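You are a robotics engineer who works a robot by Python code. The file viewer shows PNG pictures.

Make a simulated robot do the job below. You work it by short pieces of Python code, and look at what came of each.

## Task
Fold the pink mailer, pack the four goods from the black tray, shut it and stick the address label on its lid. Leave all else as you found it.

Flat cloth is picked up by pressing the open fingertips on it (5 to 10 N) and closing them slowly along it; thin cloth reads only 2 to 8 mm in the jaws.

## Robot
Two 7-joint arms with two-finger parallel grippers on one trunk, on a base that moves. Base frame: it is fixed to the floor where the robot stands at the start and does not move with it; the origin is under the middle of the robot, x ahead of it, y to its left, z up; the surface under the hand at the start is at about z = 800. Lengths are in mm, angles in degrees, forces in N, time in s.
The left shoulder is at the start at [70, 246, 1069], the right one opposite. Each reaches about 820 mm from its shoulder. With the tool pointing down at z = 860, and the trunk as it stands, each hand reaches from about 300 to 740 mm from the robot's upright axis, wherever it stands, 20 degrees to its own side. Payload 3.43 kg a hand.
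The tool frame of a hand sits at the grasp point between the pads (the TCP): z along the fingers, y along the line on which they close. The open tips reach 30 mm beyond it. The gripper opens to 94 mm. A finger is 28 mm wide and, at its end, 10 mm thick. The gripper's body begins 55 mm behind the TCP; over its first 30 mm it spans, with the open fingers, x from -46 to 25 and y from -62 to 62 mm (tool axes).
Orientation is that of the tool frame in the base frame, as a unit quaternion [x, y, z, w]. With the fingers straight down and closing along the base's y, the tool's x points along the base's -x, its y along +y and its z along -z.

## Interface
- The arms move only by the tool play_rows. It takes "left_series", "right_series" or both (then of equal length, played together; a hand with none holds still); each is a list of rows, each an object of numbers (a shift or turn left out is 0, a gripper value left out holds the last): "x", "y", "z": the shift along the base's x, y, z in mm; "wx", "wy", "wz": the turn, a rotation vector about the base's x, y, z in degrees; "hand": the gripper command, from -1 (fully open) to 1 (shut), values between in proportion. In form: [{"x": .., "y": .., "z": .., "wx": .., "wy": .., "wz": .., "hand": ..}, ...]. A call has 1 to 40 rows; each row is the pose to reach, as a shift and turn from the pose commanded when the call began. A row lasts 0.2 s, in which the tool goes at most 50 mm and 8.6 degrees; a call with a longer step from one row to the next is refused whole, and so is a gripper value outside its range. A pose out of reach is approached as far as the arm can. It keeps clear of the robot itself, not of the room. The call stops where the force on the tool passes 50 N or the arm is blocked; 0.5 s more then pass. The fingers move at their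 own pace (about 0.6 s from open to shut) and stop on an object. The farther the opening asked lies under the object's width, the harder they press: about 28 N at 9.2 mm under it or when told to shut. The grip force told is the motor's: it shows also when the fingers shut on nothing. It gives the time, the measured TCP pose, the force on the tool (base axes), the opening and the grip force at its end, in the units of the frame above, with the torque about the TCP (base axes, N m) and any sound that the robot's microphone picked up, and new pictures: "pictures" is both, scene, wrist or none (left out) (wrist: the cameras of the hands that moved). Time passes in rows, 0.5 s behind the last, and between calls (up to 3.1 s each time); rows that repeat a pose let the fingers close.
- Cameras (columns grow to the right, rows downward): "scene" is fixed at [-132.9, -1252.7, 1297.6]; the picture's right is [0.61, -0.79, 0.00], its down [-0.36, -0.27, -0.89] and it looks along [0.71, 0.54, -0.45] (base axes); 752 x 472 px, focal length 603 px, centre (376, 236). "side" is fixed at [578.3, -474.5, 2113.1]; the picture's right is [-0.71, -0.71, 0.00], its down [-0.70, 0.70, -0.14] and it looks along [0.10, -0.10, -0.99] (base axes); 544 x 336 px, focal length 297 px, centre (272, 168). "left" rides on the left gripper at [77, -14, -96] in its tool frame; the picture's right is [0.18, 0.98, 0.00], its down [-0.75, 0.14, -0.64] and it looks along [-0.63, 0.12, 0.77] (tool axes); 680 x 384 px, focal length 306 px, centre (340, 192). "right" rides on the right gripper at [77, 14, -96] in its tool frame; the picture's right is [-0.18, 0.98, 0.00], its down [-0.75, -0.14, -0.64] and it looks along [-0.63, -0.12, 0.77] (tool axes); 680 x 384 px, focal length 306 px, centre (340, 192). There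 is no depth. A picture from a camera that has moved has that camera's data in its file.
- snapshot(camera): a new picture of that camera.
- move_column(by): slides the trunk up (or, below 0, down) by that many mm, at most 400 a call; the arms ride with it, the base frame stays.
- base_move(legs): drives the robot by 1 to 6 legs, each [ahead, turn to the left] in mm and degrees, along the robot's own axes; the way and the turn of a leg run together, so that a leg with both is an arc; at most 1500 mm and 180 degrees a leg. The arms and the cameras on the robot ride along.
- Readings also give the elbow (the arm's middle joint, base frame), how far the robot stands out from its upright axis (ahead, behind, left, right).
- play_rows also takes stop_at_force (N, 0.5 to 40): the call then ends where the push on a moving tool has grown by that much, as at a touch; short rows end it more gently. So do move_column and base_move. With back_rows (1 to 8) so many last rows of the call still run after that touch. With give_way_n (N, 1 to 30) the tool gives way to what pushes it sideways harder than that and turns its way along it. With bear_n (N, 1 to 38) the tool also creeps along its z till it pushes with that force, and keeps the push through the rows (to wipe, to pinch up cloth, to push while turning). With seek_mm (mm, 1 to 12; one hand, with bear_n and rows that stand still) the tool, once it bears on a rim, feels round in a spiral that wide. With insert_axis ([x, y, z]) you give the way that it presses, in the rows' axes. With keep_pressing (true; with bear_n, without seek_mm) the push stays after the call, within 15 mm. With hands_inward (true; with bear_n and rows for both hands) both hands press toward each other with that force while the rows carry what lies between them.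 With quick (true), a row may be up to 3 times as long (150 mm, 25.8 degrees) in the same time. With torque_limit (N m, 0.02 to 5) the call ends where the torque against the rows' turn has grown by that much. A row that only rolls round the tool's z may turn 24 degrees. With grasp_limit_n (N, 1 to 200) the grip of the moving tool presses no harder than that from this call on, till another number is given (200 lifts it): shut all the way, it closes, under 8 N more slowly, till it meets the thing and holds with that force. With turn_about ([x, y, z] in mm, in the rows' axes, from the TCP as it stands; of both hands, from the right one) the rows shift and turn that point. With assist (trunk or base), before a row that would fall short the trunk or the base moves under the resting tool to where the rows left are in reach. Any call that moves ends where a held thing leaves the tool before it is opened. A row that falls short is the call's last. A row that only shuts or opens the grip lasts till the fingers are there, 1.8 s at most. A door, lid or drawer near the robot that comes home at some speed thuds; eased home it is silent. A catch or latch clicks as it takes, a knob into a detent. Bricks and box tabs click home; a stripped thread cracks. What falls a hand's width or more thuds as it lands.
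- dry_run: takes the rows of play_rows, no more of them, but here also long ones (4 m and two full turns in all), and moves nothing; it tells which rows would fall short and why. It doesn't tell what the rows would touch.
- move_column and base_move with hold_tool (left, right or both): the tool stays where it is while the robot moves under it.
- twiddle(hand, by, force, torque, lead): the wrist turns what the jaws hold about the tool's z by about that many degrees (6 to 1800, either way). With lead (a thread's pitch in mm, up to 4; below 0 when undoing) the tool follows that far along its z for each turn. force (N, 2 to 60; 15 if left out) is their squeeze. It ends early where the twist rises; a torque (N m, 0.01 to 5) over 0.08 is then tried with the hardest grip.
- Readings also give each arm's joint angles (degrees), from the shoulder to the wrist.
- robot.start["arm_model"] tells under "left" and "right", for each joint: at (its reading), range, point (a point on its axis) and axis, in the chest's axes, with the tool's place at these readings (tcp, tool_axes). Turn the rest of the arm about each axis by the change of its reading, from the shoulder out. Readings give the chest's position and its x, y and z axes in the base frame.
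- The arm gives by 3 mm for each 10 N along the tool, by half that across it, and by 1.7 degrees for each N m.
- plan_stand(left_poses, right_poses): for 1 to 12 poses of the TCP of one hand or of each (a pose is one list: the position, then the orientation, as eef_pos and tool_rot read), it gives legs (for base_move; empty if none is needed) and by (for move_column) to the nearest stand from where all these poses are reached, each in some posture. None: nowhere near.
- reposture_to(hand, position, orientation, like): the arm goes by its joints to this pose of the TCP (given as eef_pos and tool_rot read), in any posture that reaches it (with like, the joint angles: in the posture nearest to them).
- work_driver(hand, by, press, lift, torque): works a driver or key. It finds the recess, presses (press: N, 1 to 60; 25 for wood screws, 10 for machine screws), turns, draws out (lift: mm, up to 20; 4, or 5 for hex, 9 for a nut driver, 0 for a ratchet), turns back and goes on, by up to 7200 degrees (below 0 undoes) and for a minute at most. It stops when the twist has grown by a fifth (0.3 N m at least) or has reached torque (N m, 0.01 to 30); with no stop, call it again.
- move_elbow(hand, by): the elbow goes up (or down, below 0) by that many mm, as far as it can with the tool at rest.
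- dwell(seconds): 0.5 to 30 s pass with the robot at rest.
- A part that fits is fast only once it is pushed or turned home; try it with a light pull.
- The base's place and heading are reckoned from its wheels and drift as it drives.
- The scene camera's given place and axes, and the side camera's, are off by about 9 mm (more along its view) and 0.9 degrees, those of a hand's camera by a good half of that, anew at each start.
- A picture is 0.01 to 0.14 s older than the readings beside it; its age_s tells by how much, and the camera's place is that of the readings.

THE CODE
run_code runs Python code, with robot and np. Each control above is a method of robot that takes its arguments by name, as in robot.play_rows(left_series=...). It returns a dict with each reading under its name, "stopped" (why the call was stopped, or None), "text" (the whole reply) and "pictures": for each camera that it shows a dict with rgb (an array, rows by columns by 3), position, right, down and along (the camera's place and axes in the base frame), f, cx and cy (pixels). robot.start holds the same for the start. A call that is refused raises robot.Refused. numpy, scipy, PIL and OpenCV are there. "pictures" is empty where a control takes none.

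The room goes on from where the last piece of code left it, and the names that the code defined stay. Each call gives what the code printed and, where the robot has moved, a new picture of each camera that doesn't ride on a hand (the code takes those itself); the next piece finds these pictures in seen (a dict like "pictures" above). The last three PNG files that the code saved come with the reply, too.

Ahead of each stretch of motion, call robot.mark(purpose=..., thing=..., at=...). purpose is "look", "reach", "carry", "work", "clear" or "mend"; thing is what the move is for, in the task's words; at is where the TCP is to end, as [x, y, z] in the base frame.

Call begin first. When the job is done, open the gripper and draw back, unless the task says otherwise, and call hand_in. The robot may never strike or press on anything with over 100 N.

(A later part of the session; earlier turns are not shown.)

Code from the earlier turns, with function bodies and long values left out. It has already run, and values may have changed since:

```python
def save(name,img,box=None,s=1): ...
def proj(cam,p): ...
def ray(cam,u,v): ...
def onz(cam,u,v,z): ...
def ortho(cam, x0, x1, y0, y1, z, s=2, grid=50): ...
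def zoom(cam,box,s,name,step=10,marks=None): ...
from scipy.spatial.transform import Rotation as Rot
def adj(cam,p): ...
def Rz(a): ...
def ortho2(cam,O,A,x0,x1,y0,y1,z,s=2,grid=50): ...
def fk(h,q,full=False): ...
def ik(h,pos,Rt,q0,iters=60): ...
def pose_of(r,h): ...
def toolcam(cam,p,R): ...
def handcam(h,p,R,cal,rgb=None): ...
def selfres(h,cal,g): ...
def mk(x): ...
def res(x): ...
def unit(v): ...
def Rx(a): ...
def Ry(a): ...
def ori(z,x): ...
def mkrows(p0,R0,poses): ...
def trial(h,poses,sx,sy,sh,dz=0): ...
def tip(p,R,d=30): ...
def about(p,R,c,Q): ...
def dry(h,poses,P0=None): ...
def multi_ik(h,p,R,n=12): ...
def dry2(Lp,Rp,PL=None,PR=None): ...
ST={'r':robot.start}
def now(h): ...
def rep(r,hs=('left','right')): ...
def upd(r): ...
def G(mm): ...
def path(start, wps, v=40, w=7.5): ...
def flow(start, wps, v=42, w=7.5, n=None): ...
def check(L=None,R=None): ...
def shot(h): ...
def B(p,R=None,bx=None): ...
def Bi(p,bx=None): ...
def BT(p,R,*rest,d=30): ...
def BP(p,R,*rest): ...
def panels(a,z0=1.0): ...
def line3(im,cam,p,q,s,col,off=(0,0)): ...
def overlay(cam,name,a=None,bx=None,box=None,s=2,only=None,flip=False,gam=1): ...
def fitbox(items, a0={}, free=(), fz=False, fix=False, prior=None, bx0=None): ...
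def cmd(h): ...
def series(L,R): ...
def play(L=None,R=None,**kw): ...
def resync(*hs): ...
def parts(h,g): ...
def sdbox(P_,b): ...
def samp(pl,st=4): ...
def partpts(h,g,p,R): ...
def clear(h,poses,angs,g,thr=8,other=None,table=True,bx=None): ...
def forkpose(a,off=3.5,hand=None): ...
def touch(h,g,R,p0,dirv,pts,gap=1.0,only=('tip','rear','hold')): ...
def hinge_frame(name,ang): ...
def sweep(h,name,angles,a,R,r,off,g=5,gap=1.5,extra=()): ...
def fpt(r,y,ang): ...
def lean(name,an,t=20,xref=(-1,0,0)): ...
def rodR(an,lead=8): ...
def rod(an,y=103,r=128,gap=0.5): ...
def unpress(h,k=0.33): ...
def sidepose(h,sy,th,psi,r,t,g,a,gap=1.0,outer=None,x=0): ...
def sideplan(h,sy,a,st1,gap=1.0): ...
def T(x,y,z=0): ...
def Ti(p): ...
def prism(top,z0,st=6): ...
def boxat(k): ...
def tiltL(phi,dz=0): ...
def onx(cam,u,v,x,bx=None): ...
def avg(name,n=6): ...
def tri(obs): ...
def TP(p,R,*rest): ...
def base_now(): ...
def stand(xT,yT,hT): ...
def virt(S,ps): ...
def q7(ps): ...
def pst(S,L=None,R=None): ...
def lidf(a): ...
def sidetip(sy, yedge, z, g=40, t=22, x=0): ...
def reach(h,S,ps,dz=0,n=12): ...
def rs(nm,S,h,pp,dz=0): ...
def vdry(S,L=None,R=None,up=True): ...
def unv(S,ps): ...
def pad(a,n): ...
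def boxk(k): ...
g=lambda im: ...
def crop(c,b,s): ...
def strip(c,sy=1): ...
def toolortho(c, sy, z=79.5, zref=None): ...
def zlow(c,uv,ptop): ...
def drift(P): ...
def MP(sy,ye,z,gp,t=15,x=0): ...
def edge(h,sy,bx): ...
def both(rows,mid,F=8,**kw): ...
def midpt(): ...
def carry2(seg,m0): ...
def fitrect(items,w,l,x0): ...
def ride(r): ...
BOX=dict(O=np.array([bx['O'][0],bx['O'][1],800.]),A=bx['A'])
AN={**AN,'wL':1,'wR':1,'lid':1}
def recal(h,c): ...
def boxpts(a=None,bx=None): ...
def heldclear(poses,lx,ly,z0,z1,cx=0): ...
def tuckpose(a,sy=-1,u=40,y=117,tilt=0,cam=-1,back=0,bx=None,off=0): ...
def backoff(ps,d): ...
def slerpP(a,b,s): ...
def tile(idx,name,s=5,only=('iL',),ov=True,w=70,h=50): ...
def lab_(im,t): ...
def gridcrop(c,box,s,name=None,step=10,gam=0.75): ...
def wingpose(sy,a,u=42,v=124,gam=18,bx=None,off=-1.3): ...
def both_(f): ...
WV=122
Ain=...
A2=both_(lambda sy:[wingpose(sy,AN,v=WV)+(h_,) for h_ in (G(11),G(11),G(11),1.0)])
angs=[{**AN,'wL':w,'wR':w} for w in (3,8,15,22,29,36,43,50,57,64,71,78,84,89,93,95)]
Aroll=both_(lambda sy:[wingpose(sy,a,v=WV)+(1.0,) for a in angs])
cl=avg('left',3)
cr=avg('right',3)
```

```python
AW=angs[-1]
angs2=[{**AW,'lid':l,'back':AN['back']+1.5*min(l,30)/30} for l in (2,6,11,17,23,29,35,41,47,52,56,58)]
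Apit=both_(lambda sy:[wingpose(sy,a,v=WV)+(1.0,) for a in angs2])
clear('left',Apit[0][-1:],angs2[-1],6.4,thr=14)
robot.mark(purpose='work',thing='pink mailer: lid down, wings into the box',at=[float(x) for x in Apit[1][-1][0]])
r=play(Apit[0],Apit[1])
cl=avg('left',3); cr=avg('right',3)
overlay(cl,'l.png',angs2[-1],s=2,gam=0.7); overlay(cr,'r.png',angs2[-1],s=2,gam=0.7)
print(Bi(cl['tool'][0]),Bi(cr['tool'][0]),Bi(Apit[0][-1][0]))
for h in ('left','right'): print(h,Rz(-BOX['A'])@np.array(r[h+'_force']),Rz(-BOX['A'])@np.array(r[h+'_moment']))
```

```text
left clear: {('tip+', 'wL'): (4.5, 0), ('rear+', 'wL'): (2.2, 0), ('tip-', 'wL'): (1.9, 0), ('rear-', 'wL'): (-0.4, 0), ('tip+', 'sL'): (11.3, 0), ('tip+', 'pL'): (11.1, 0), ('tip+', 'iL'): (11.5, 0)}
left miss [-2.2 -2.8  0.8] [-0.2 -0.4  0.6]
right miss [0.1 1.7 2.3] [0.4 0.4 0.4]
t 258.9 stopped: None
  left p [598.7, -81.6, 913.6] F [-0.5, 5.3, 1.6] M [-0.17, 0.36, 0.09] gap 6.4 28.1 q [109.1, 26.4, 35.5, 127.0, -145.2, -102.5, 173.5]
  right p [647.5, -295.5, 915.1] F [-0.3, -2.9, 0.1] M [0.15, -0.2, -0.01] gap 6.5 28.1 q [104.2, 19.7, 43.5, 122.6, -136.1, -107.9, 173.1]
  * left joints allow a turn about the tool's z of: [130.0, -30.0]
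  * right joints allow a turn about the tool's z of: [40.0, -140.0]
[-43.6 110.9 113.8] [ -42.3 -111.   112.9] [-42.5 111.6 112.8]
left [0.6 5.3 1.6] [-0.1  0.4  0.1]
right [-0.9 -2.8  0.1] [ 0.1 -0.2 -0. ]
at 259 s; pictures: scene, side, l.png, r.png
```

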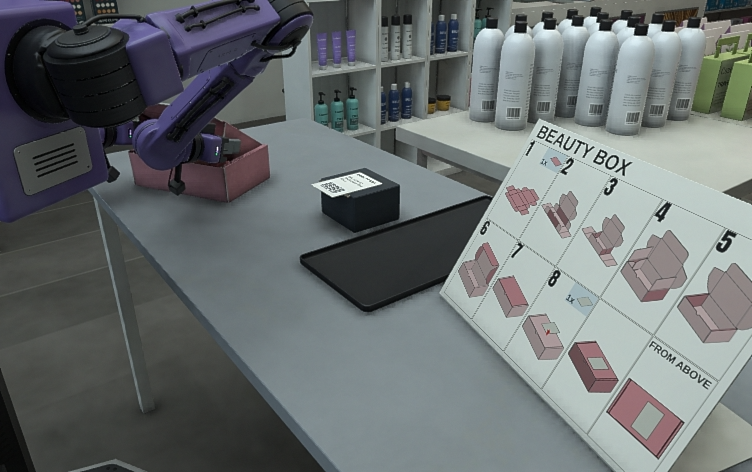

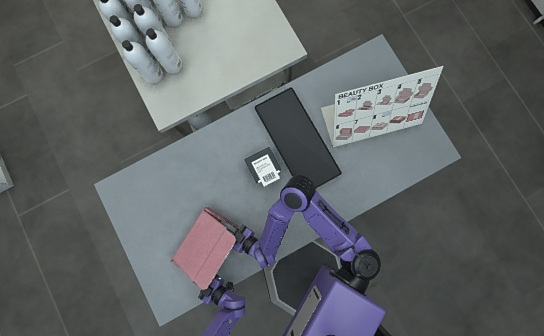

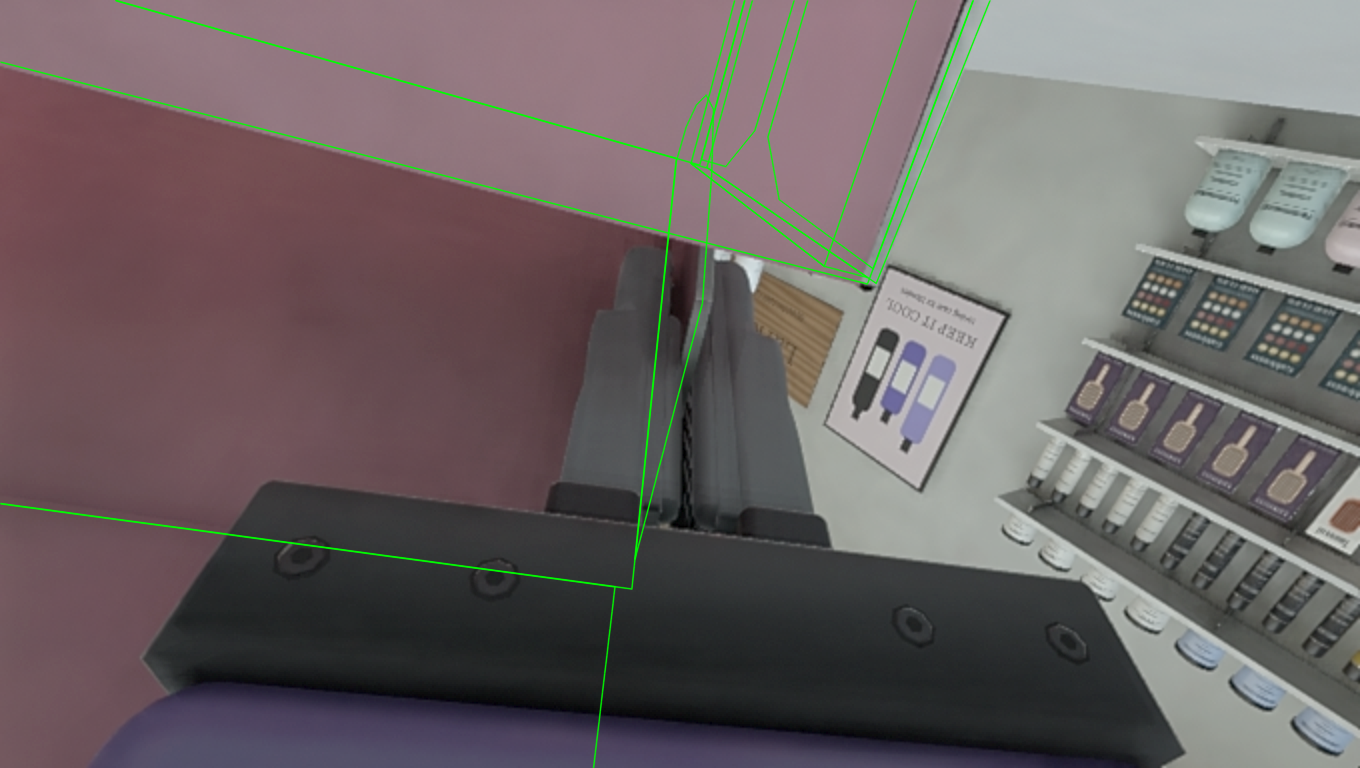

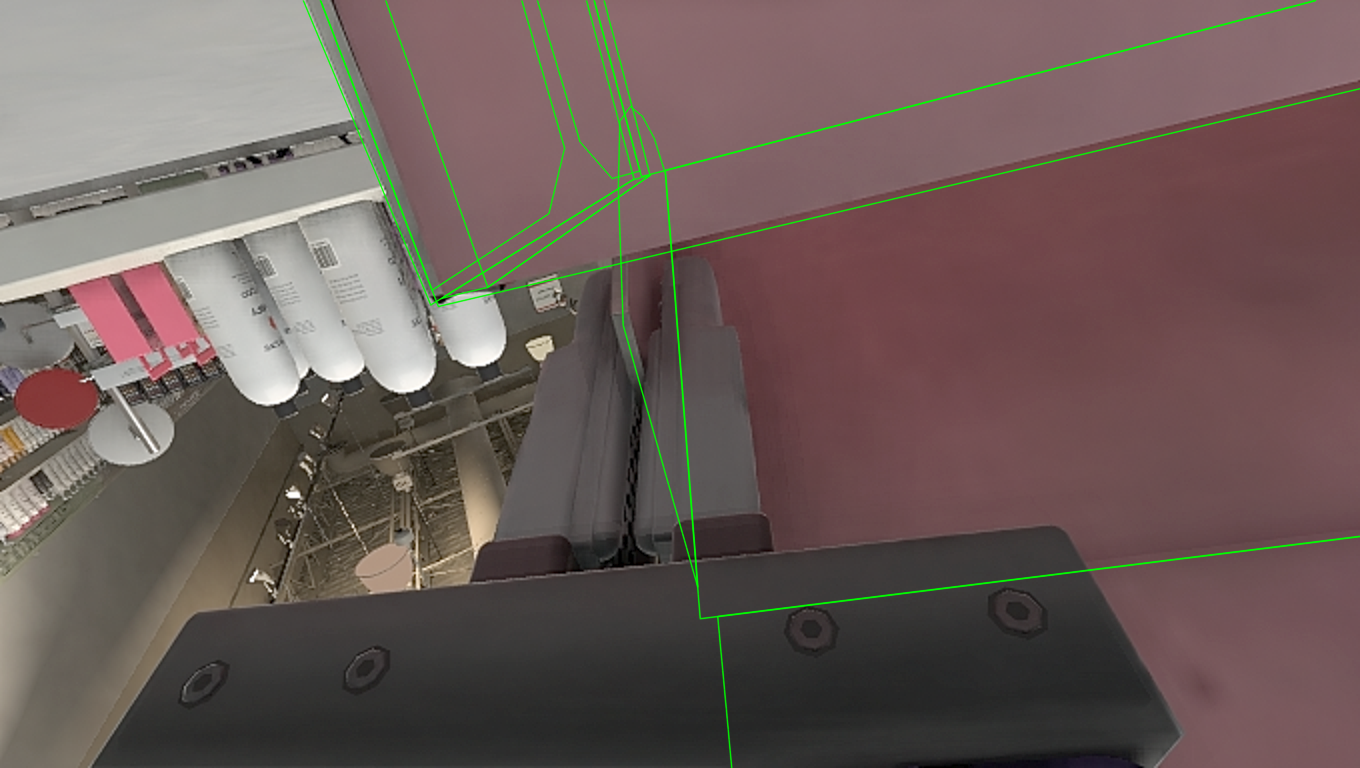

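```python
A3=dict(angs2[-1]); A3['tuck']=0.0
A3r={**A3,'wL':89.5,'wR':89.5}
wp=cmd('left')
print(robot.start['arm_model']['left'].keys() if isinstance(robot.start['arm_model']['left'],dict) else '')
try: print([j['range'] for j in robot.start['arm_model']['left']['joints']])
except Exception as e: print(e)
def lpath(cam,tilt,u=50,y=97):
    tp=lambda a,back=0: tuckpose(a,1,u,y,tilt,cam,back,off=-1.3)
    w1=wingpose(1,A3r,v=WV)
    P=[slerpP(wp,w1,0.6)+(G(18),),backoff(w1,3)+(G(20),),backoff(w1,20)+(G(20),),backoff(w1,42)+(G(22),)]
    pre=tp(A3r,62); b0=backoff(w1,56)
    m1=(b0[0]+Rz(BOX['A'])@np.array([-4,22,0]),slerpP(b0,pre,0.12)[1],G(26))
    m2=(B((-118,172,152)),slerpP(b0,pre,0.5)[1],G(34))
    P+=flow(P[-1],[m1,m2,pre+(G(36),)],v=40,w=8)
    Q=[tp(A3r,b)+(G(gg),) for b,gg in ((42,30),(20,24),(5,20),(0,16))]
    aa=[{**A3r,'tuck':t} for t in (8,16,24,32,40,48,56,64,72,80,86)]
    F=[tp(a)+(1.0,) for a in aa]
    return P,Q,F,aa
for cam in (1,-1):
    for tilt in (0,15):
        P,Q,F,aa=lpath(cam,tilt)
        print('cam',cam,'tilt',tilt,len(P))
        t=robot.dry_run(**series(P[::2]+[P[-1]]+Q+F,None))['text']; print(t[:500])
```

```text
dict_keys(['at', 'range', 'point', 'axis', 'slides', 'tcp', 'tool_axes'])
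'joints'
cam 1 tilt 0 24
left hand would fall short: row 5, 6 (row 5: joint 4, 5 at its end (1 is at the shoulder); short by 9.0 mm and 6.0 degrees; another posture of the arm reaches the last pose; with assist the robot looks for a place from which the rows are in reach)
cam 1 tilt 15 26
every row is in reach
cam -1 tilt 0 21
left hand would fall short: row 4, 5, 6, 7, 8, 9, 10, 11, 12, 13, 14, 15, 16, 17, 18, 19, 20, 21, 22, 23, 24, 25, 26, 27 (row 4: joint 5, 7 at its end (1 is at the shoulder); short by 7.0 mm and 3.0 degrees; another posture of the arm reaches the last pose; with assist the robot looks for a place from which the rows are in reach)
cam -1 tilt 15 22
left hand would fall short: row 4, 5, 6, 7, 8, 9, 10, 11, 12, 13, 14, 15, 16, 17, 18, 19, 20, 21, 22, 23, 24, 25, 26, 27 (row 4: joint 5, 7 at its end (1 is at the shoulder); short by 9.0 mm and 5.0 degrees; another posture of the arm reaches the last pose; with assist the robot looks for a place from which the rows are in reach)
at 259 s; pictures: scene, side
```

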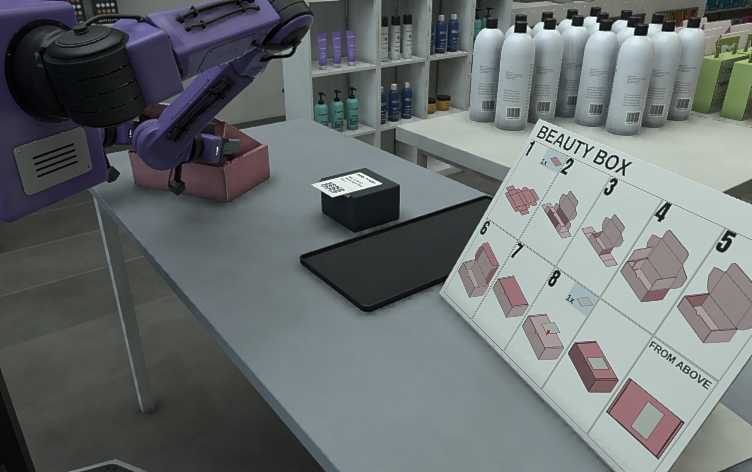

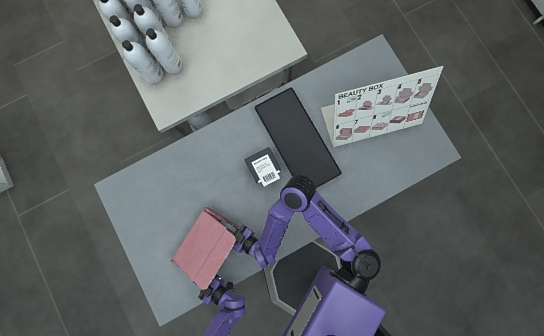

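```python
TU,TY,TT=52,95,15
P,Q,F,aa=lpath(1,TT,TU,TY)
print(len(P),len(Q),len(F)); check(P+Q,None)
gs=[12,18,20,20]+[22]*3+[30]*5+[36]*(len(P)-12)
rp=partpts('right',6.4,*cmd('right'))
clear('left',P[:4],A3r,gs[:4],thr=9)
clear('left',P[4:],A3r,gs[4:],thr=16,other=rp)
clear('left',Q,A3r,[36,30,24,20],thr=9)
clear('left',F,aa,6.4,thr=14,other=rp)
for p in P+Q: print(np.round(Bi(p[0])),end=' ')
print(np.round(robot.start['arm_model']['left']['range']))
```

```text
26 4 11
dry 30 0 every row is in reach
left clear: {('tip+', 'wL'): (5.2, 0), ('rear+', 'wL'): (2.8, 0), ('tip-', 'wL'): (5.5, 0), ('rear-', 'wL'): (3.5, 0)}
left clear: {('tip-', 'wL'): (7.0, 0)}
left clear: {('rear+', 'tuck'): (6.4, 3), ('tip+', 'tuck'): (8.7, 3), ('rear-', 'tuck'): (9.0, 3)}
left clear: {('tip+', 'tuck'): (1.9, 10), ('rear+', 'tuck'): (-0.4, 10), ('tip-', 'tuck'): (4.5, 10), ('rear-', 'tuck'): (2.2, 10), ('rear+', 'wL'): (3.0, 10)}
[-43. 114. 113.] [-45. 116. 114.] [-62. 116. 118.] [-83. 116. 124.] [-89. 123. 125.] [-95. 130. 127.] [-99. 137. 128.] [-103.  142.  130.] [-106.  148.  132.] [-109.  154.  135.] [-112.  159.  138.] [-114.  164.  141.] [-116.  168.  145.] [-118.  171.  148.] [-118.  172.  152.] [-118.  172.  155.] [-116.  172.  159.] [-114.  171.  162.] [-110.  170.  166.] [-107.  169.  169.] [-102.  167.  173.] [-97. 165. 176.] [-92. 163. 179.] [-86. 160. 182.] [-81. 158. 185.] [-75. 155. 187.] [-80. 136. 190.] [-84. 114. 193.] [-87. 100. 196.] [-88.  95. 196.] [[ -66.  170.]
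 [ -23.  147.]
 [-147.  147.]
 [   2.  144.]
 [-164.  164.]
 [-164.  164.]
 [-172.  172.]]
at 259 s; pictures: scene, side
```

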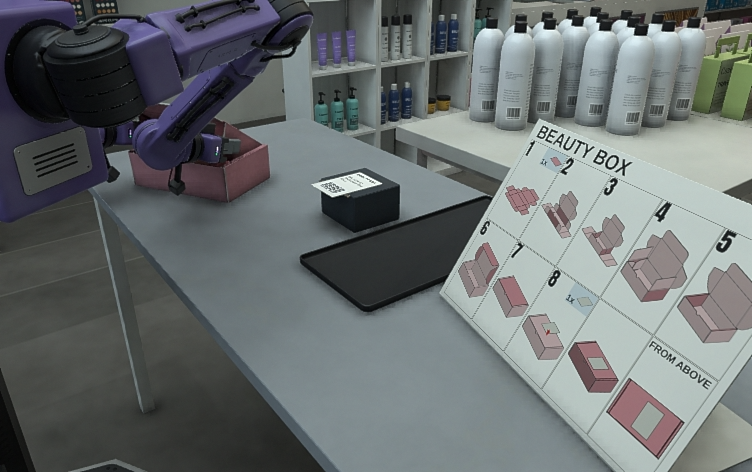

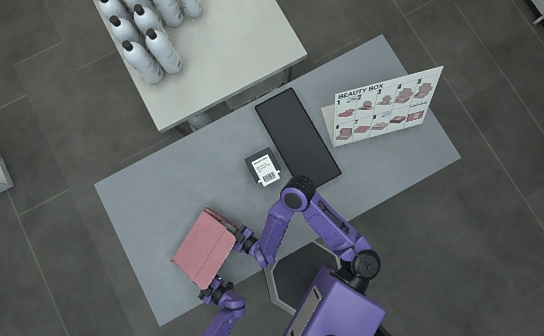

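```python
w1=wingpose(1,A3r,v=WV)
P=[slerpP(wp,w1,0.3)+(G(18),),slerpP(wp,w1,0.8)+(G(20),),backoff(w1,8)+(G(20),),backoff(w1,26)+(G(20),),backoff(w1,47)+(G(22),)]
tp=lambda a,back=0,u=TU,off=-1.3: tuckpose(a,1,u,TY,TT,1,back,off=off)
pre=tp(A3r,58); b0=backoff(w1,58)
m1=(b0[0]+Rz(BOX['A'])@np.array([-4,22,0]),slerpP(b0,pre,0.12)[1],G(26)); m2=(B((-118,172,152)),slerpP(b0,pre,0.5)[1],G(34))
P+=flow(P[-1],[m1,m2,pre+(G(36),)],v=40,w=8)
if check(P,None):
    robot.mark(purpose='reach',thing='tuck flap of the pink mailer',at=[float(x) for x in tp(A3r)[0]])
    r=play(P,None)
    cl=avg('left',4); cr=avg('right',3)
    overlay(cl,'l.png',A3r,s=2,gam=0.7,only=('lid','tuck','wL','pL','front')); overlay(cr,'r.png',A3,s=2,gam=0.7,only=('lid','tuck','wR','wL','pR','front'))
    print(Bi(cl['tool'][0]),Bi(P[-1][0]))
```

```text
dry 27 0 left hand would fall short: row 10 (row 10: joint 4, 5 at its end (1 is at the shoulder); short by 8.0 mm and 6.0 degrees; another posture of the arm reaches the last pose; with assist the robot looks for a place from which the rows are in reach)
at 259 s; pictures: scene, side
```

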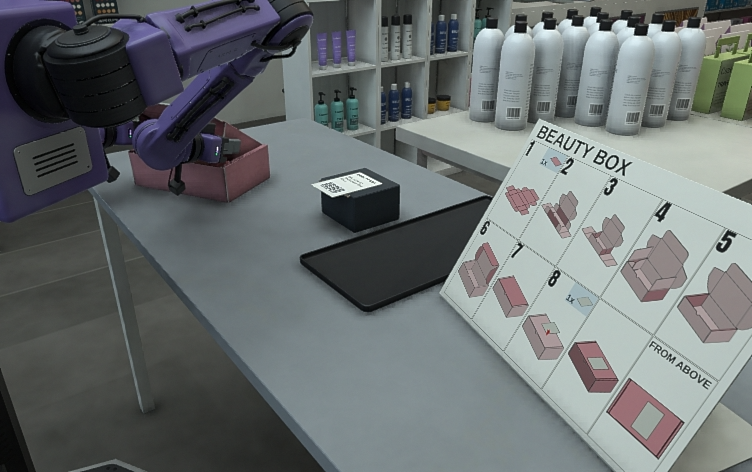

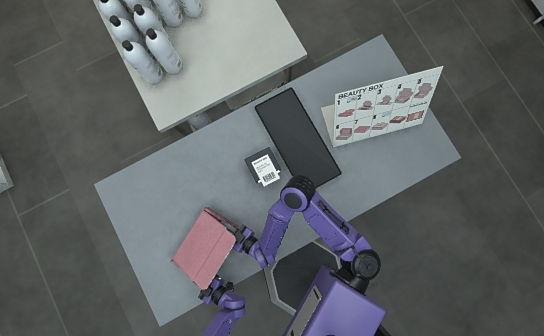

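```python
P0=[slerpP(wp,w1,0.3)+(G(18),),slerpP(wp,w1,0.8)+(G(20),),backoff(w1,8)+(G(20),),backoff(w1,26)+(G(20),),backoff(w1,46)+(G(22),)]
b0=backoff(w1,53)
def swing(x2,yaw1,yaw2,s1,s2):
    R1=Rz(yaw1)@b0[1]; R1=slerpP((b0[0],R1),pre,s1)[1]
    R2=Rz(yaw2)@b0[1]; R2=slerpP((b0[0],R2),pre,s2)[1]
    m1=(b0[0]+Rz(BOX['A'])@np.array([-2,22,0]),R1,G(26)); m2=(B((x2,174,148)),R2,G(34))
    return P0+flow(P0[-1],[m1,m2,pre+(G(36),)],v=40,w=8)
for args in [(-102,-14,-45,0.03,0.25),(-102,-10,-30,0.05,0.35),(-100,-18,-60,0.0,0.2)]:
    Pn=swing(*args); print(args); check(Pn,None)
    clear('left',Pn[5:],A3r,[22]*3+[30]*5+[36]*(len(Pn)-13),thr=16,other=rp)
```

```text
(-102, -14, -45, 0.03, 0.25)
dry 29 0 left hand would fall short: row 8, 9, 10, 11, 12, 13, 14, 15, 16, 17, 18, 19, 20, 21, 22, 23, 24, 25, 26, 27, 28, 29 (row 8: joint 5, 7 at its end (1 is at the shoulder); short by 7.0 mm and 5.0 degrees; another posture of the arm reaches the last pose; with assist the robot looks for a place from which the rows are in reach)
left clear: {('tip-', 'wL'): (9.8, 0)}
(-102, -10, -30, 0.05, 0.35)
dry 28 0 left hand would fall short: row 8, 9, 10, 11, 12, 13, 14, 15, 16, 17, 18, 19, 20, 21, 22, 23, 24, 25, 26 (row 8: joint 5, 7 at its end (1 is at the shoulder); short by 6.0 mm and 4.0 degrees; another posture of the arm reaches the last pose; with assist the robot looks for a place from which the rows are in reach)
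left clear: {('tip-', 'wL'): (9.4, 0)}
(-100, -18, -60, 0.0, 0.2)
dry 31 0 left hand would fall short: row 8, 9, 10, 11, 12, 13, 14, 15, 16, 17, 18, 19, 20, 21, 22, 23, 24, 25, 26, 27, 28, 29, 30, 31 (row 8: joint 5, 7 at its end (1 is at the shoulder); short by 6.0 mm and 5.0 degrees; another posture of the arm reaches the last pose; with assist the robot looks for a place from which the rows are in reach)
left clear: {('tip-', 'wL'): (10.0, 0)}
at 259 s; pictures: scene, side
```

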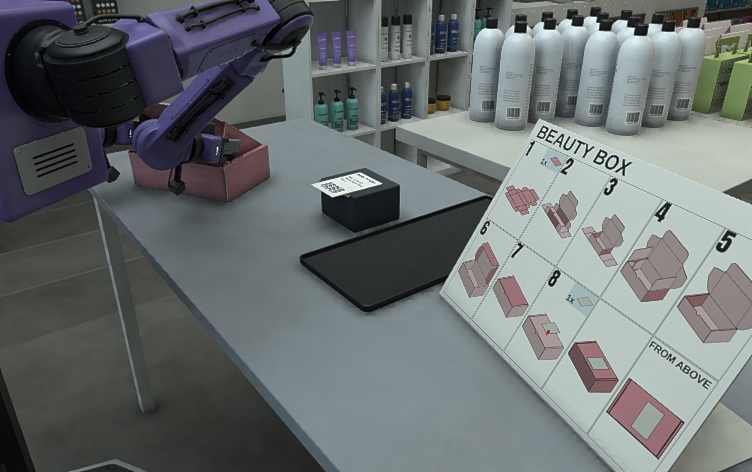

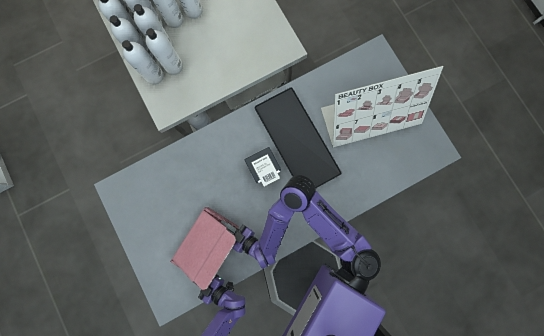

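```python
def swing(x2,y2,z2,s1=0.10,s2=0.45):
    m1=(b0[0]+Rz(BOX['A'])@np.array([0,24,-2]),slerpP(b0,pre,s1)[1],G(26)); m2=(B((x2,y2,z2)),slerpP(b0,pre,s2)[1],G(34))
    return P0+flow(P0[-1],[m1,m2,pre+(G(36),)],v=40,w=8)
for args in [(-92,178,140),(-84,182,135),(-92,178,140,0.07,0.4)]:
    Pn=swing(*args); print(args); check(Pn,None)
    clear('left',Pn[5:],A3r,[22]*3+[30]*5+[36]*(len(Pn)-13),thr=16,other=rp)
```

```text
(-92, 178, 140)
dry 27 0 left hand would fall short: row 9, 10, 11 (row 9: joint 4, 5, 7 at its end (1 is at the shoulder); short by 4.0 mm and 3.0 degrees; another posture of the arm reaches the last pose; with assist the robot looks for a place from which the rows are in reach)
left clear: {('tip-', 'wL'): (7.3, 0)}
(-84, 182, 135)
dry 27 0 left hand would fall short: row 9, 10, 11 (row 9: joint 4, 5, 7 at its end (1 is at the shoulder); short by 4.0 mm and 3.0 degrees; another posture of the arm reaches the last pose; with assist the robot looks for a place from which the rows are in reach)
left clear: {('tip-', 'wL'): (7.7, 0)}
(-92, 178, 140, 0.07, 0.4)
dry 27 0 left hand would fall short: row 9, 10, 11 (row 9: joint 4, 5, 7 at its end (1 is at the shoulder); short by 6.0 mm and 3.0 degrees; another posture of the arm reaches the last pose; with assist the robot looks for a place from which the rows are in reach)
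left clear: {('tip-', 'wL'): (8.5, 0)}
at 259 s; pictures: scene, side
```

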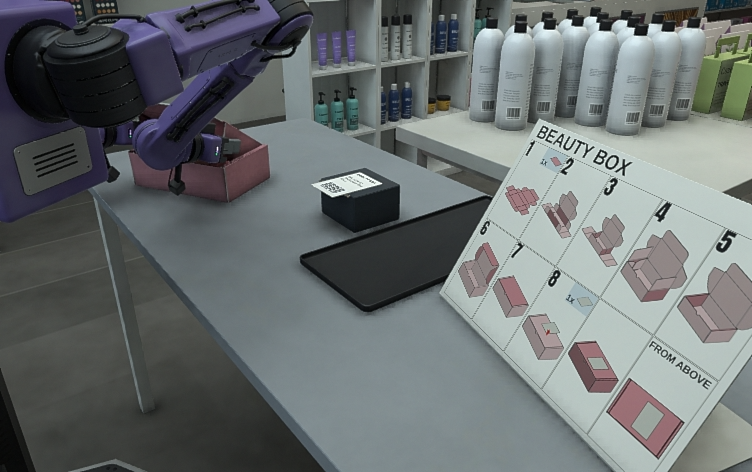

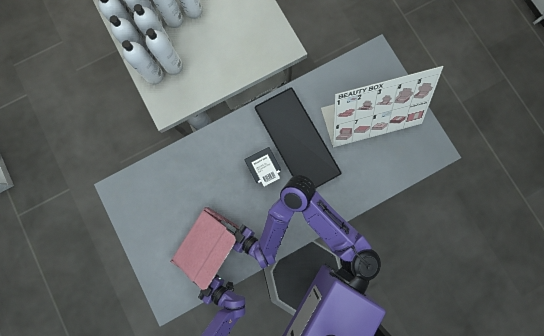

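```python
rv=np.degrees(Rot.from_matrix(b0[1].T@pre[1]).as_rotvec()); print(rv)
sg=np.sign(rv[2])
def swing(x1,y1,roll1,s1,x2,y2,z2,roll2,s2):
    R1=slerpP((b0[0],b0[1]@Rz(sg*roll1)),pre,s1)[1]; R2=slerpP((b0[0],b0[1]@Rz(sg*roll2)),pre,s2)[1]
    m1=(B((x1,y1,122)),R1,G(24)); m2=(B((x2,y2,z2)),R2,G(32))
    return P0+flow(P0[-1],[m1,m2,pre+(G(36),)],v=40,w=8)
print(Bi(b0[0]))
for args in [(-91,142,12,0.0,-80,176,132,35,0.2),(-90,146,8,0.02,-70,180,130,25,0.22),(-92,140,15,0.04,-85,176,135,30,0.3)]:
    Pn=swing(*args); print(args); check(Pn,None)
    clear('left',Pn[5:],A3r,[22]*3+[30]*5+[36]*(len(Pn)-13),thr=16,other=rp)
```

```text
[ 73.   92.4 -77. ]
[-93.4 115.8 127.6]
(-91, 142, 12, 0.0, -80, 176, 132, 35, 0.2)
dry 28 0 left hand would fall short: row 10, 11, 12, 13, 14, 15, 16, 17, 18, 19, 20 (row 10: joint 5, 7 at its end (1 is at the shoulder); short by 8.0 mm and 6.0 degrees; another posture of the arm reaches the last pose; with assist the robot looks for a place from which the rows are in reach)
left clear: {('tip-', 'wL'): (6.6, 0)}
(-90, 146, 8, 0.02, -70, 180, 130, 25, 0.22)
dry 27 0 left hand would fall short: row 9, 10, 11, 12, 13, 14, 15, 16, 17 (row 9: joint 5, 7 at its end (1 is at the shoulder); short by 6.0 mm and 3.0 degrees; another posture of the arm reaches the last pose; with assist the robot looks for a place from which the rows are in reach)
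left clear: {('tip-', 'wL'): (6.6, 0)}
(-92, 140, 15, 0.04, -85, 176, 135, 30, 0.3)
dry 28 0 left hand would fall short: row 10, 11, 12, 13, 14, 15, 16, 17, 18 (row 10: joint 5, 7 at its end (1 is at the shoulder); short by 5.0 mm and 3.0 degrees; another posture of the arm reaches the last pose; with assist the robot looks for a place from which the rows are in reach)
left clear: {('tip-', 'wL'): (6.5, 0)}
at 259 s; pictures: scene, side
```

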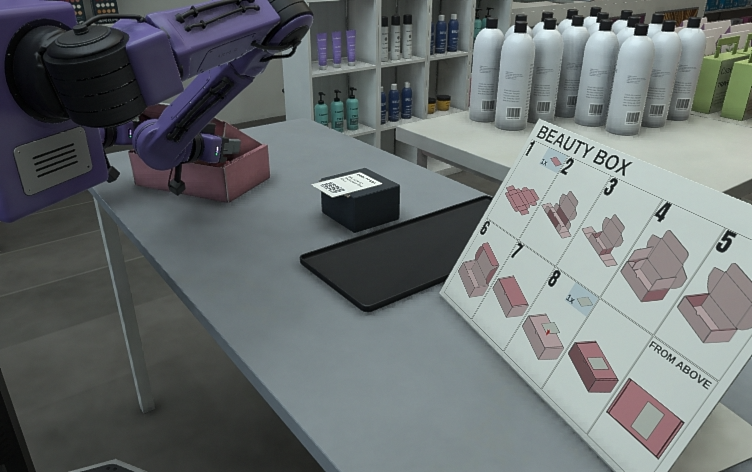

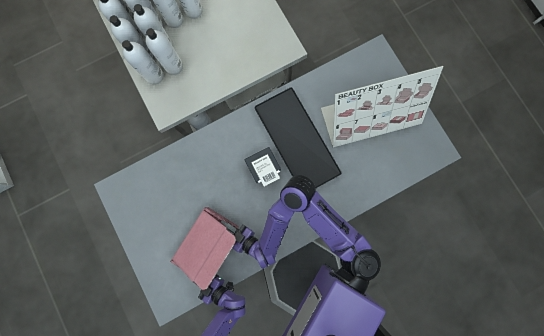

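```python
def chest(): return np.array(ST['r']['chest position']),np.array(ST['r']['chest axes']).T
def ikb(h,ps,q0):
    o,C=chest(); return ik(h,C.T@(ps[0]-o),C.T@ps[1],q0)
def fkb(h,q):
    o,C=chest(); p,R=fk(h,q); return o+C@p,C@R
def track(h,poses,q0=None,show=1):
    q=np.array(ST['r'][h+'_joint angles']) if q0 is None else q0; out=[]
    for k,ps in enumerate(poses):
        q,e,ea=ikb(h,ps,q); out.append(q)
        if show and (k%show==0 or k==len(poses)-1): print(k+1,np.round(q).astype(int),round(e,1),round(ea,1))
    return out
q0=np.array(ST['r']['left_joint angles']); print(np.round(fkb('left',q0)[0]-now('left')[0],1))
qs=track('left',P[:27],show=2)
qf=track('left',Q+F,qs[-1],show=4)
```

```text
[-0.1  0.5  0.5]
1 [ 109   28   35  127 -148 -100  170] 0.0 0.0
3 [ 109   31   35  129 -151 -100  165] 0.0 0.0
5 [ 107   36   38  136 -150 -108  164] 0.0 0.0
7 [ 114   44   32  141 -158  -90  160] 0.0 0.0
9 [  36   72  114  143 -162  -66  110] 2.9 0.2
11 [  52   82  103  143 -149  -47  105] 1.3 0.0
13 [  57   88  103  140 -122  -32   83] 0.0 0.0
15 [ 59  90 103 134 -76 -29  47] 0.0 0.0
17 [ 60  87 103 126 -41 -39  28] 0.0 0.0
19 [ 61  83 103 117 -20 -53  24] 0.0 0.0
21 [ 61  77 102 108  -5 -66  26] 0.0 0.0
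23 [ 61  70 102  99   7 -77  31] 0.0 0.0
25 [ 60  64 101  91  18 -88  37] 0.0 0.0
27 [ 60  59 100  85  27 -96  43] 0.0 0.0
1 [ 60  58 100  87  25 -92  42] 0.0 0.0
5 [ 61  57  99  92  20 -84  31] 0.0 0.0
9 [ 58  57 102  92  10 -83   4] 0.0 0.0
13 [ 56  56 105  92  -1 -78 -25] 0.0 0.0
15 [ 55  56 106  92  -6 -74 -38] 0.0 0.0
at 259 s; pictures: none, as the robot has not moved
```

```python
qa=qs[4]; qb=qs[-1]
for s in np.linspace(0,1,9):
    p,R=fkb('left',qa+(qb-qa)*s); Rb=Rz(-BOX['A'])@R
    print(round(s,2),np.round(Bi(p)),'z',np.round(Rb[:,2],2),'x',np.round(Rb[:,0],2))
print()
for s in np.linspace(0,1,9):
    p,R=slerpP(b0,pre,s); Rb=Rz(-BOX['A'])@R
    print(round(s,2),'z',np.round(Rb[:,2],2),'x',np.round(Rb[:,0],2))
```

```text
0.0 [-88. 116. 126.] z [ 1.  -0.  -0.3] x [-0.3  0.  -1. ]
0.12 [-83. 159.  76.] z [ 0.8  0.3 -0.5] x [-0.6  0.1 -0.8]
0.25 [-105.  187.   32.] z [ 0.5  0.4 -0.8] x [-0.8  0.  -0.5]
0.38 [-143.  193.    4.] z [ 0.1  0.4 -0.9] x [-1.  -0.1 -0.1]
0.5 [-179.  175.   -1.] z [-0.3  0.2 -0.9] x [-0.9 -0.2  0.3]
0.62 [-196.  144.   21.] z [-0.6 -0.2 -0.8] x [-0.8 -0.1  0.6]
0.75 [-183.  117.   65.] z [-0.6 -0.5 -0.6] x [-0.7  0.1  0.7]
0.88 [-139.  114.  125.] z [-0.5 -0.8 -0.2] x [-0.7  0.2  0.7]
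1.0 [-76. 151. 188.] z [-0.2 -1.   0.1] x [-0.8  0.3  0.5]

0.0 z [ 1.  -0.  -0.3] x [-0.3  0.  -1. ]
0.12 z [ 0.9 -0.2 -0.5] x [-0.5 -0.1 -0.9]
0.25 z [ 0.7 -0.4 -0.6] x [-0.7 -0.2 -0.7]
0.38 z [ 0.6 -0.6 -0.6] x [-0.8 -0.3 -0.5]
0.5 z [ 0.4 -0.7 -0.6] x [-0.9 -0.3 -0.3]
0.62 z [ 0.2 -0.9 -0.5] x [-1.  -0.2 -0. ]
0.75 z [ 0.  -0.9 -0.3] x [-1.  -0.1  0.2]
0.88 z [-0.1 -1.  -0.1] x [-0.9  0.1  0.4]
1.0 z [-0.2 -1.   0.1] x [-0.8  0.3  0.5]
at 259 s; pictures: none, as the robot has not moved
```

```python
QB=Rz(BOX['A']); Rb0=QB.T@b0[1]
def swing(p1,p2,yaw):
    m1=BP((-92,144,122),Ry(p1)@Rb0,G(24)); m2=BP((-92,176,128),Rx(-5)@Ry(p2)@Rb0,G(28))
    R3=slerpP((b0[0],QB@Ry(yaw)@Rb0),pre,0.35)[1]
    return P0+flow(P0[-1],[m1,m2,(B((-92,180,155)),R3,G(34)),pre+(G(36),)],v=40,w=8)
for args in [(8,26,50),(10,30,45),(6,22,40)]:
    Pn=swing(*args); print(args); check(Pn,None)
    clear('left',Pn[5:],A3r,[22]*3+[28]*5+[36]*(len(Pn)-13),thr=16,other=rp)
_=track('left',swing(8,26,50),show=2)
```

```text
(8, 26, 50)
dry 28 0 every row is in reach
left clear: {('tip-', 'wL'): (6.6, 0)}
(10, 30, 45)
dry 28 0 every row is in reach
left clear: {('tip-', 'wL'): (6.0, 0)}
(6, 22, 40)
dry 28 0 every row is in reach
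left clear: {('tip-', 'wL'): (8.6, 0)}
1 [ 109   28   35  127 -148 -100  170] 0.0 0.0
3 [ 109   31   35  129 -151 -100  165] 0.0 0.0
5 [ 107   36   38  136 -150 -107  164] 0.0 0.0
7 [ 117   43   32  140 -150  -90  153] 0.0 0.0
9 [ 129   51   26  141 -145  -68  138] 0.0 0.0
11 [ 139   54   22  139 -131  -49  120] 0.0 0.0
13 [ 149   48   14  133 -105  -27   94] 0.0 0.0
15 [147  54  19 125 -56 -33  51] 0.0 0.0
17 [137  60  30 115 -31 -52  40] 0.0 0.0
19 [127  63  37 108 -13 -61  32] 0.0 0.0
21 [118  63  43 101   4 -70  27] 0.0 0.0
23 [109  61  47  95  20 -79  25] 0.0 0.0
25 [101  58  51  90  34 -88  25] 0.0 0.0
27 [ 95  56  54  86  45 -96  27] 0.0 0.0
28 [ 92  55  55  85  50 -99  29] 0.0 0.0
at 259 s; pictures: scene, side
```

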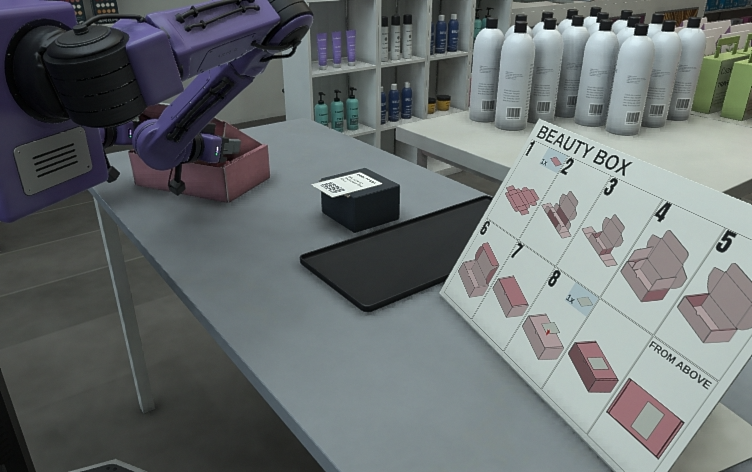

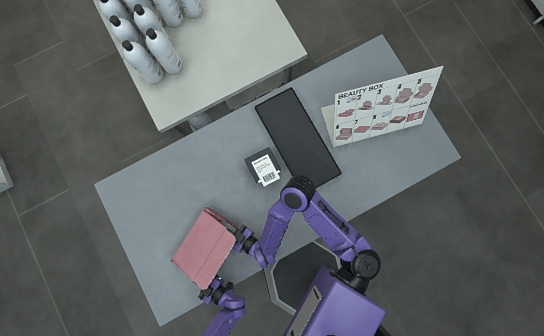

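```python
def swing(p1,p2,yaw):
    m1=BP((-95,144,122),Ry(p1)@Rb0,G(24)); m2=BP((-93,180,128),Rx(-5)@Ry(p2)@Rb0,G(28))
    R3=slerpP((b0[0],QB@Ry(yaw)@Rb0),pre,0.35)[1]
    return P0+flow(P0[-1],[m1,m2,(B((-92,184,155)),R3,G(34)),pre+(G(36),)],v=40,w=7.5)
P=swing(7,26,50)
if check(P,None):
    robot.mark(purpose='reach',thing='tuck flap of the pink mailer',at=[float(x) for x in tp(A3r)[0]])
    r=play(P,None)
    cl=avg('left',4); cr=avg('right',3)
    overlay(cl,'l.png',A3r,s=2,gam=0.7,only=('lid','tuck','wL','pL','front')); overlay(cr,'r.png',A3,s=2,gam=0.7,only=('lid','tuck','wR','wL','pR','front'))
    print(Bi(cl['tool'][0]),Bi(P[-1][0]))
```

```text
dry 30 0 every row is in reach
left miss [-0.2  1.   0.8] [ 2.6 -0.8  1. ]
t 266.0 stopped: None
  left p [559.7, -46.3, 988.7] F [0.0, -0.3, -0.4] M [0.02, -0.02, -0.04] gap 35.9 0.0 q [116.7, 16.0, -3.7, 86.6, -163.8, 133.8, 101.1]
  * left joints allow a turn about the tool's z of: [280.0, -70.0]
[-77.3 151.2 187. ] [-76.1 151.  187.9]
at 266 s; pictures: scene, side, l.png, r.png
```

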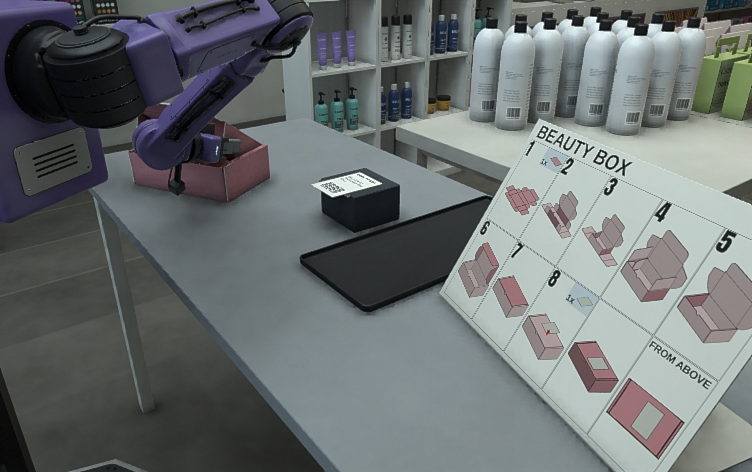

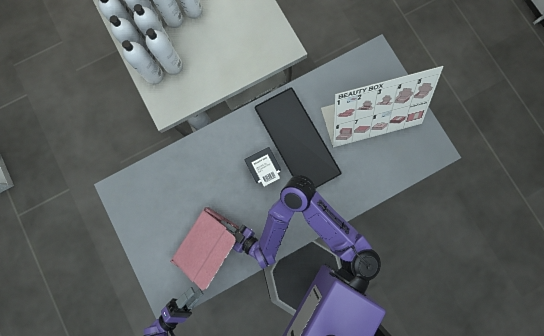

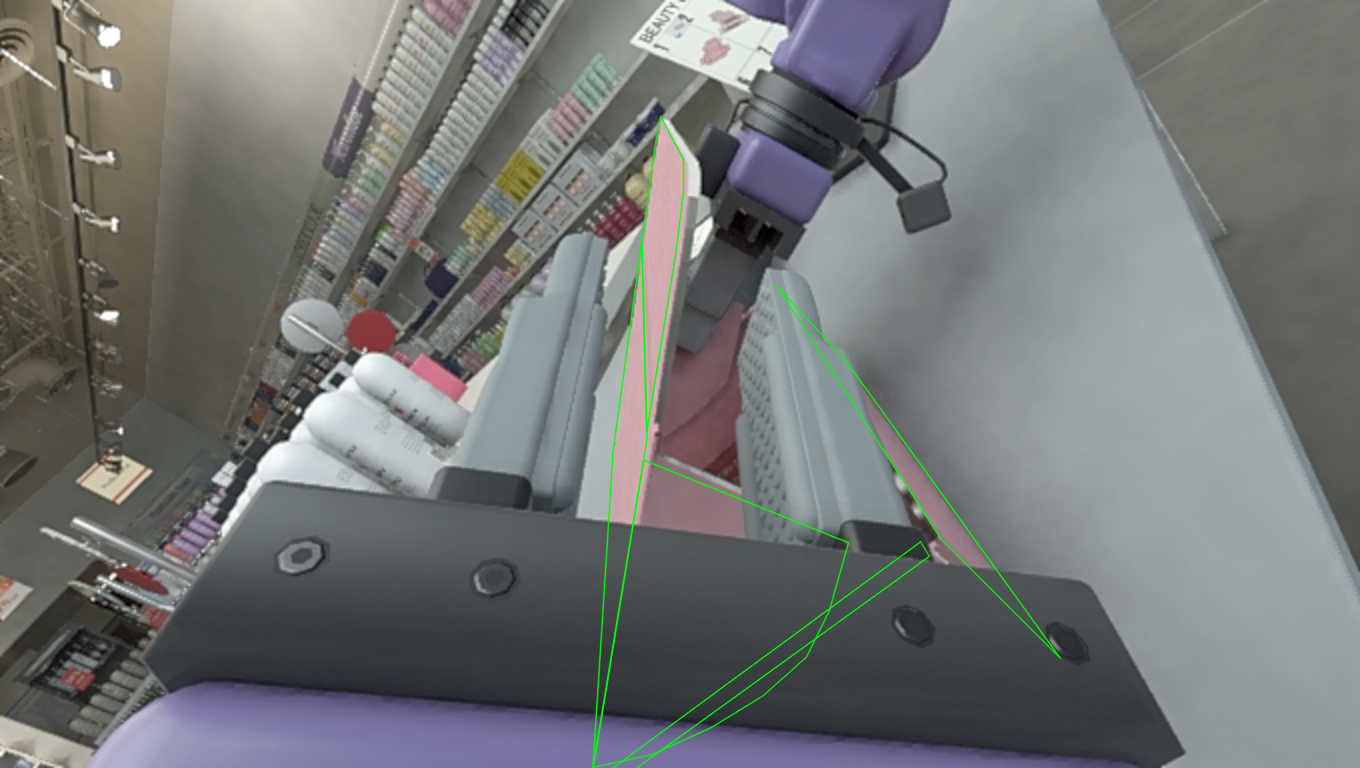

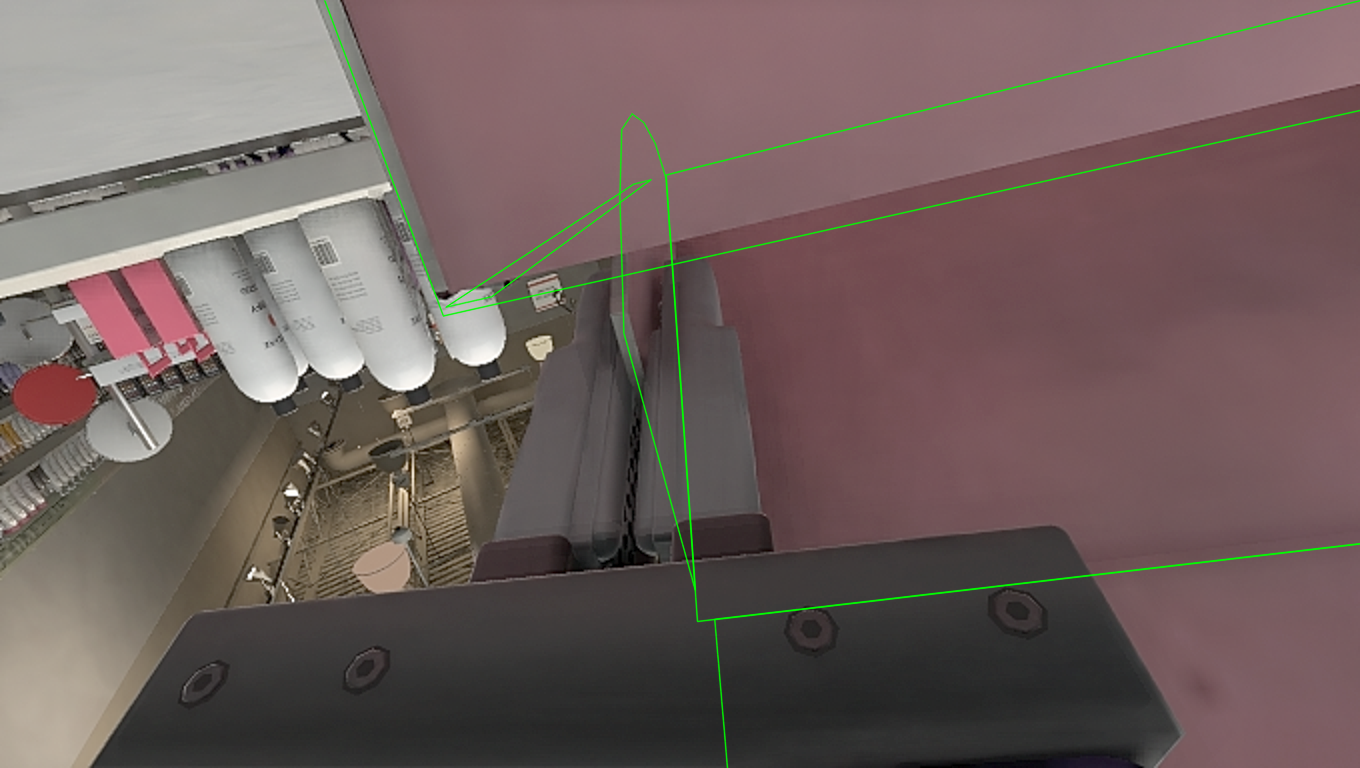

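```python
Q=[tp(A3r,b,off=0)+(G(gg),) for b,gg in ((42,30),(20,24),(5,20),(0,16))]
aa=[{**A3r,'tuck':t} for t in (8,16,24,32,40,48,56,64,72,80,85)]
F=[tp(a)+(1.0,) for a in aa]
check(Q+F,None)
_=track('left',[pre]+Q+F,show=2)
print(ST['r']['left_elbow'])
```

```text
dry 15 0 every row is in reach
1 [ 115    9  -10   86 -163  146   91] 10.2 3.3
3 [ 117   14    0   90 -159  130  103] 0.0 0.0
5 [ 118   12    1   92 -156  127  104] 0.0 0.0
7 [ 118   15    3   92 -157  120   93] 0.0 0.0
9 [ 118   16    4   92 -157  114   82] 0.0 0.0
11 [ 118   17    5   92 -156  107   70] 0.0 0.0
13 [ 118   17    5   92 -154  101   57] 0.0 0.0
15 [ 117   18    6   92 -152   95   45] 0.0 0.0
16 [ 117   18    6   92 -151   94   41] 0.0 0.0
[385.5, 65.5, 1248.2]
at 266 s; pictures: scene, side
```

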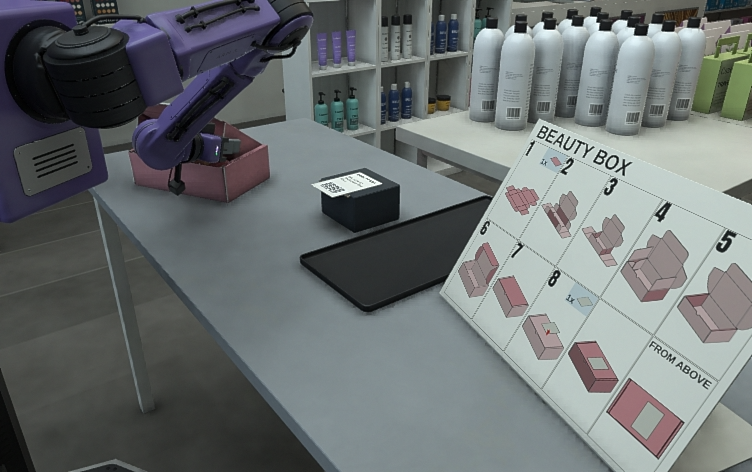

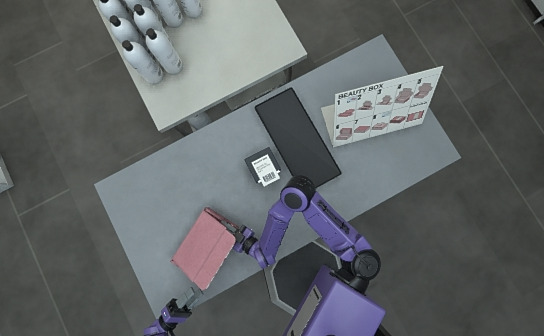

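```python
Q=[tp(A3r,b,off=0)+(G(gg),) for b,gg in ((44,32),(24,26),(8,22),(1,18),(0,15))]
r=play(Q,None)
cl=avg('left',4)
overlay(cl,'l.png',A3r,box=(220,0,460,290),s=4,gam=0.8,only=('lid','tuck','wL'))
print(Bi(cl['tool'][0]),Bi(Q[-1][0]),np.degrees(Rot.from_matrix(cl['tool'][1]@Q[-1][1].T).as_rotvec()))
```

```text
left miss [1.1 0.8 0.4] [ 2.7 -1.   1. ]
t 267.4 stopped: None
  left p [559.8, -104.0, 995.7] F [0.2, -0.7, -0.2] M [-0.01, -0.04, 0.01] gap 14.5 0.0 q [119.8, 8.2, -2.9, 93.6, -153.8, 129.3, 101.1]
  * left joints allow a turn about the tool's z of: [300.0, -100.0]
[-89.1  96.3 195.4] [-89.2  95.  195.3] [ 2.5 -0.9  0.9]
at 267 s; pictures: scene, side, l.png
```

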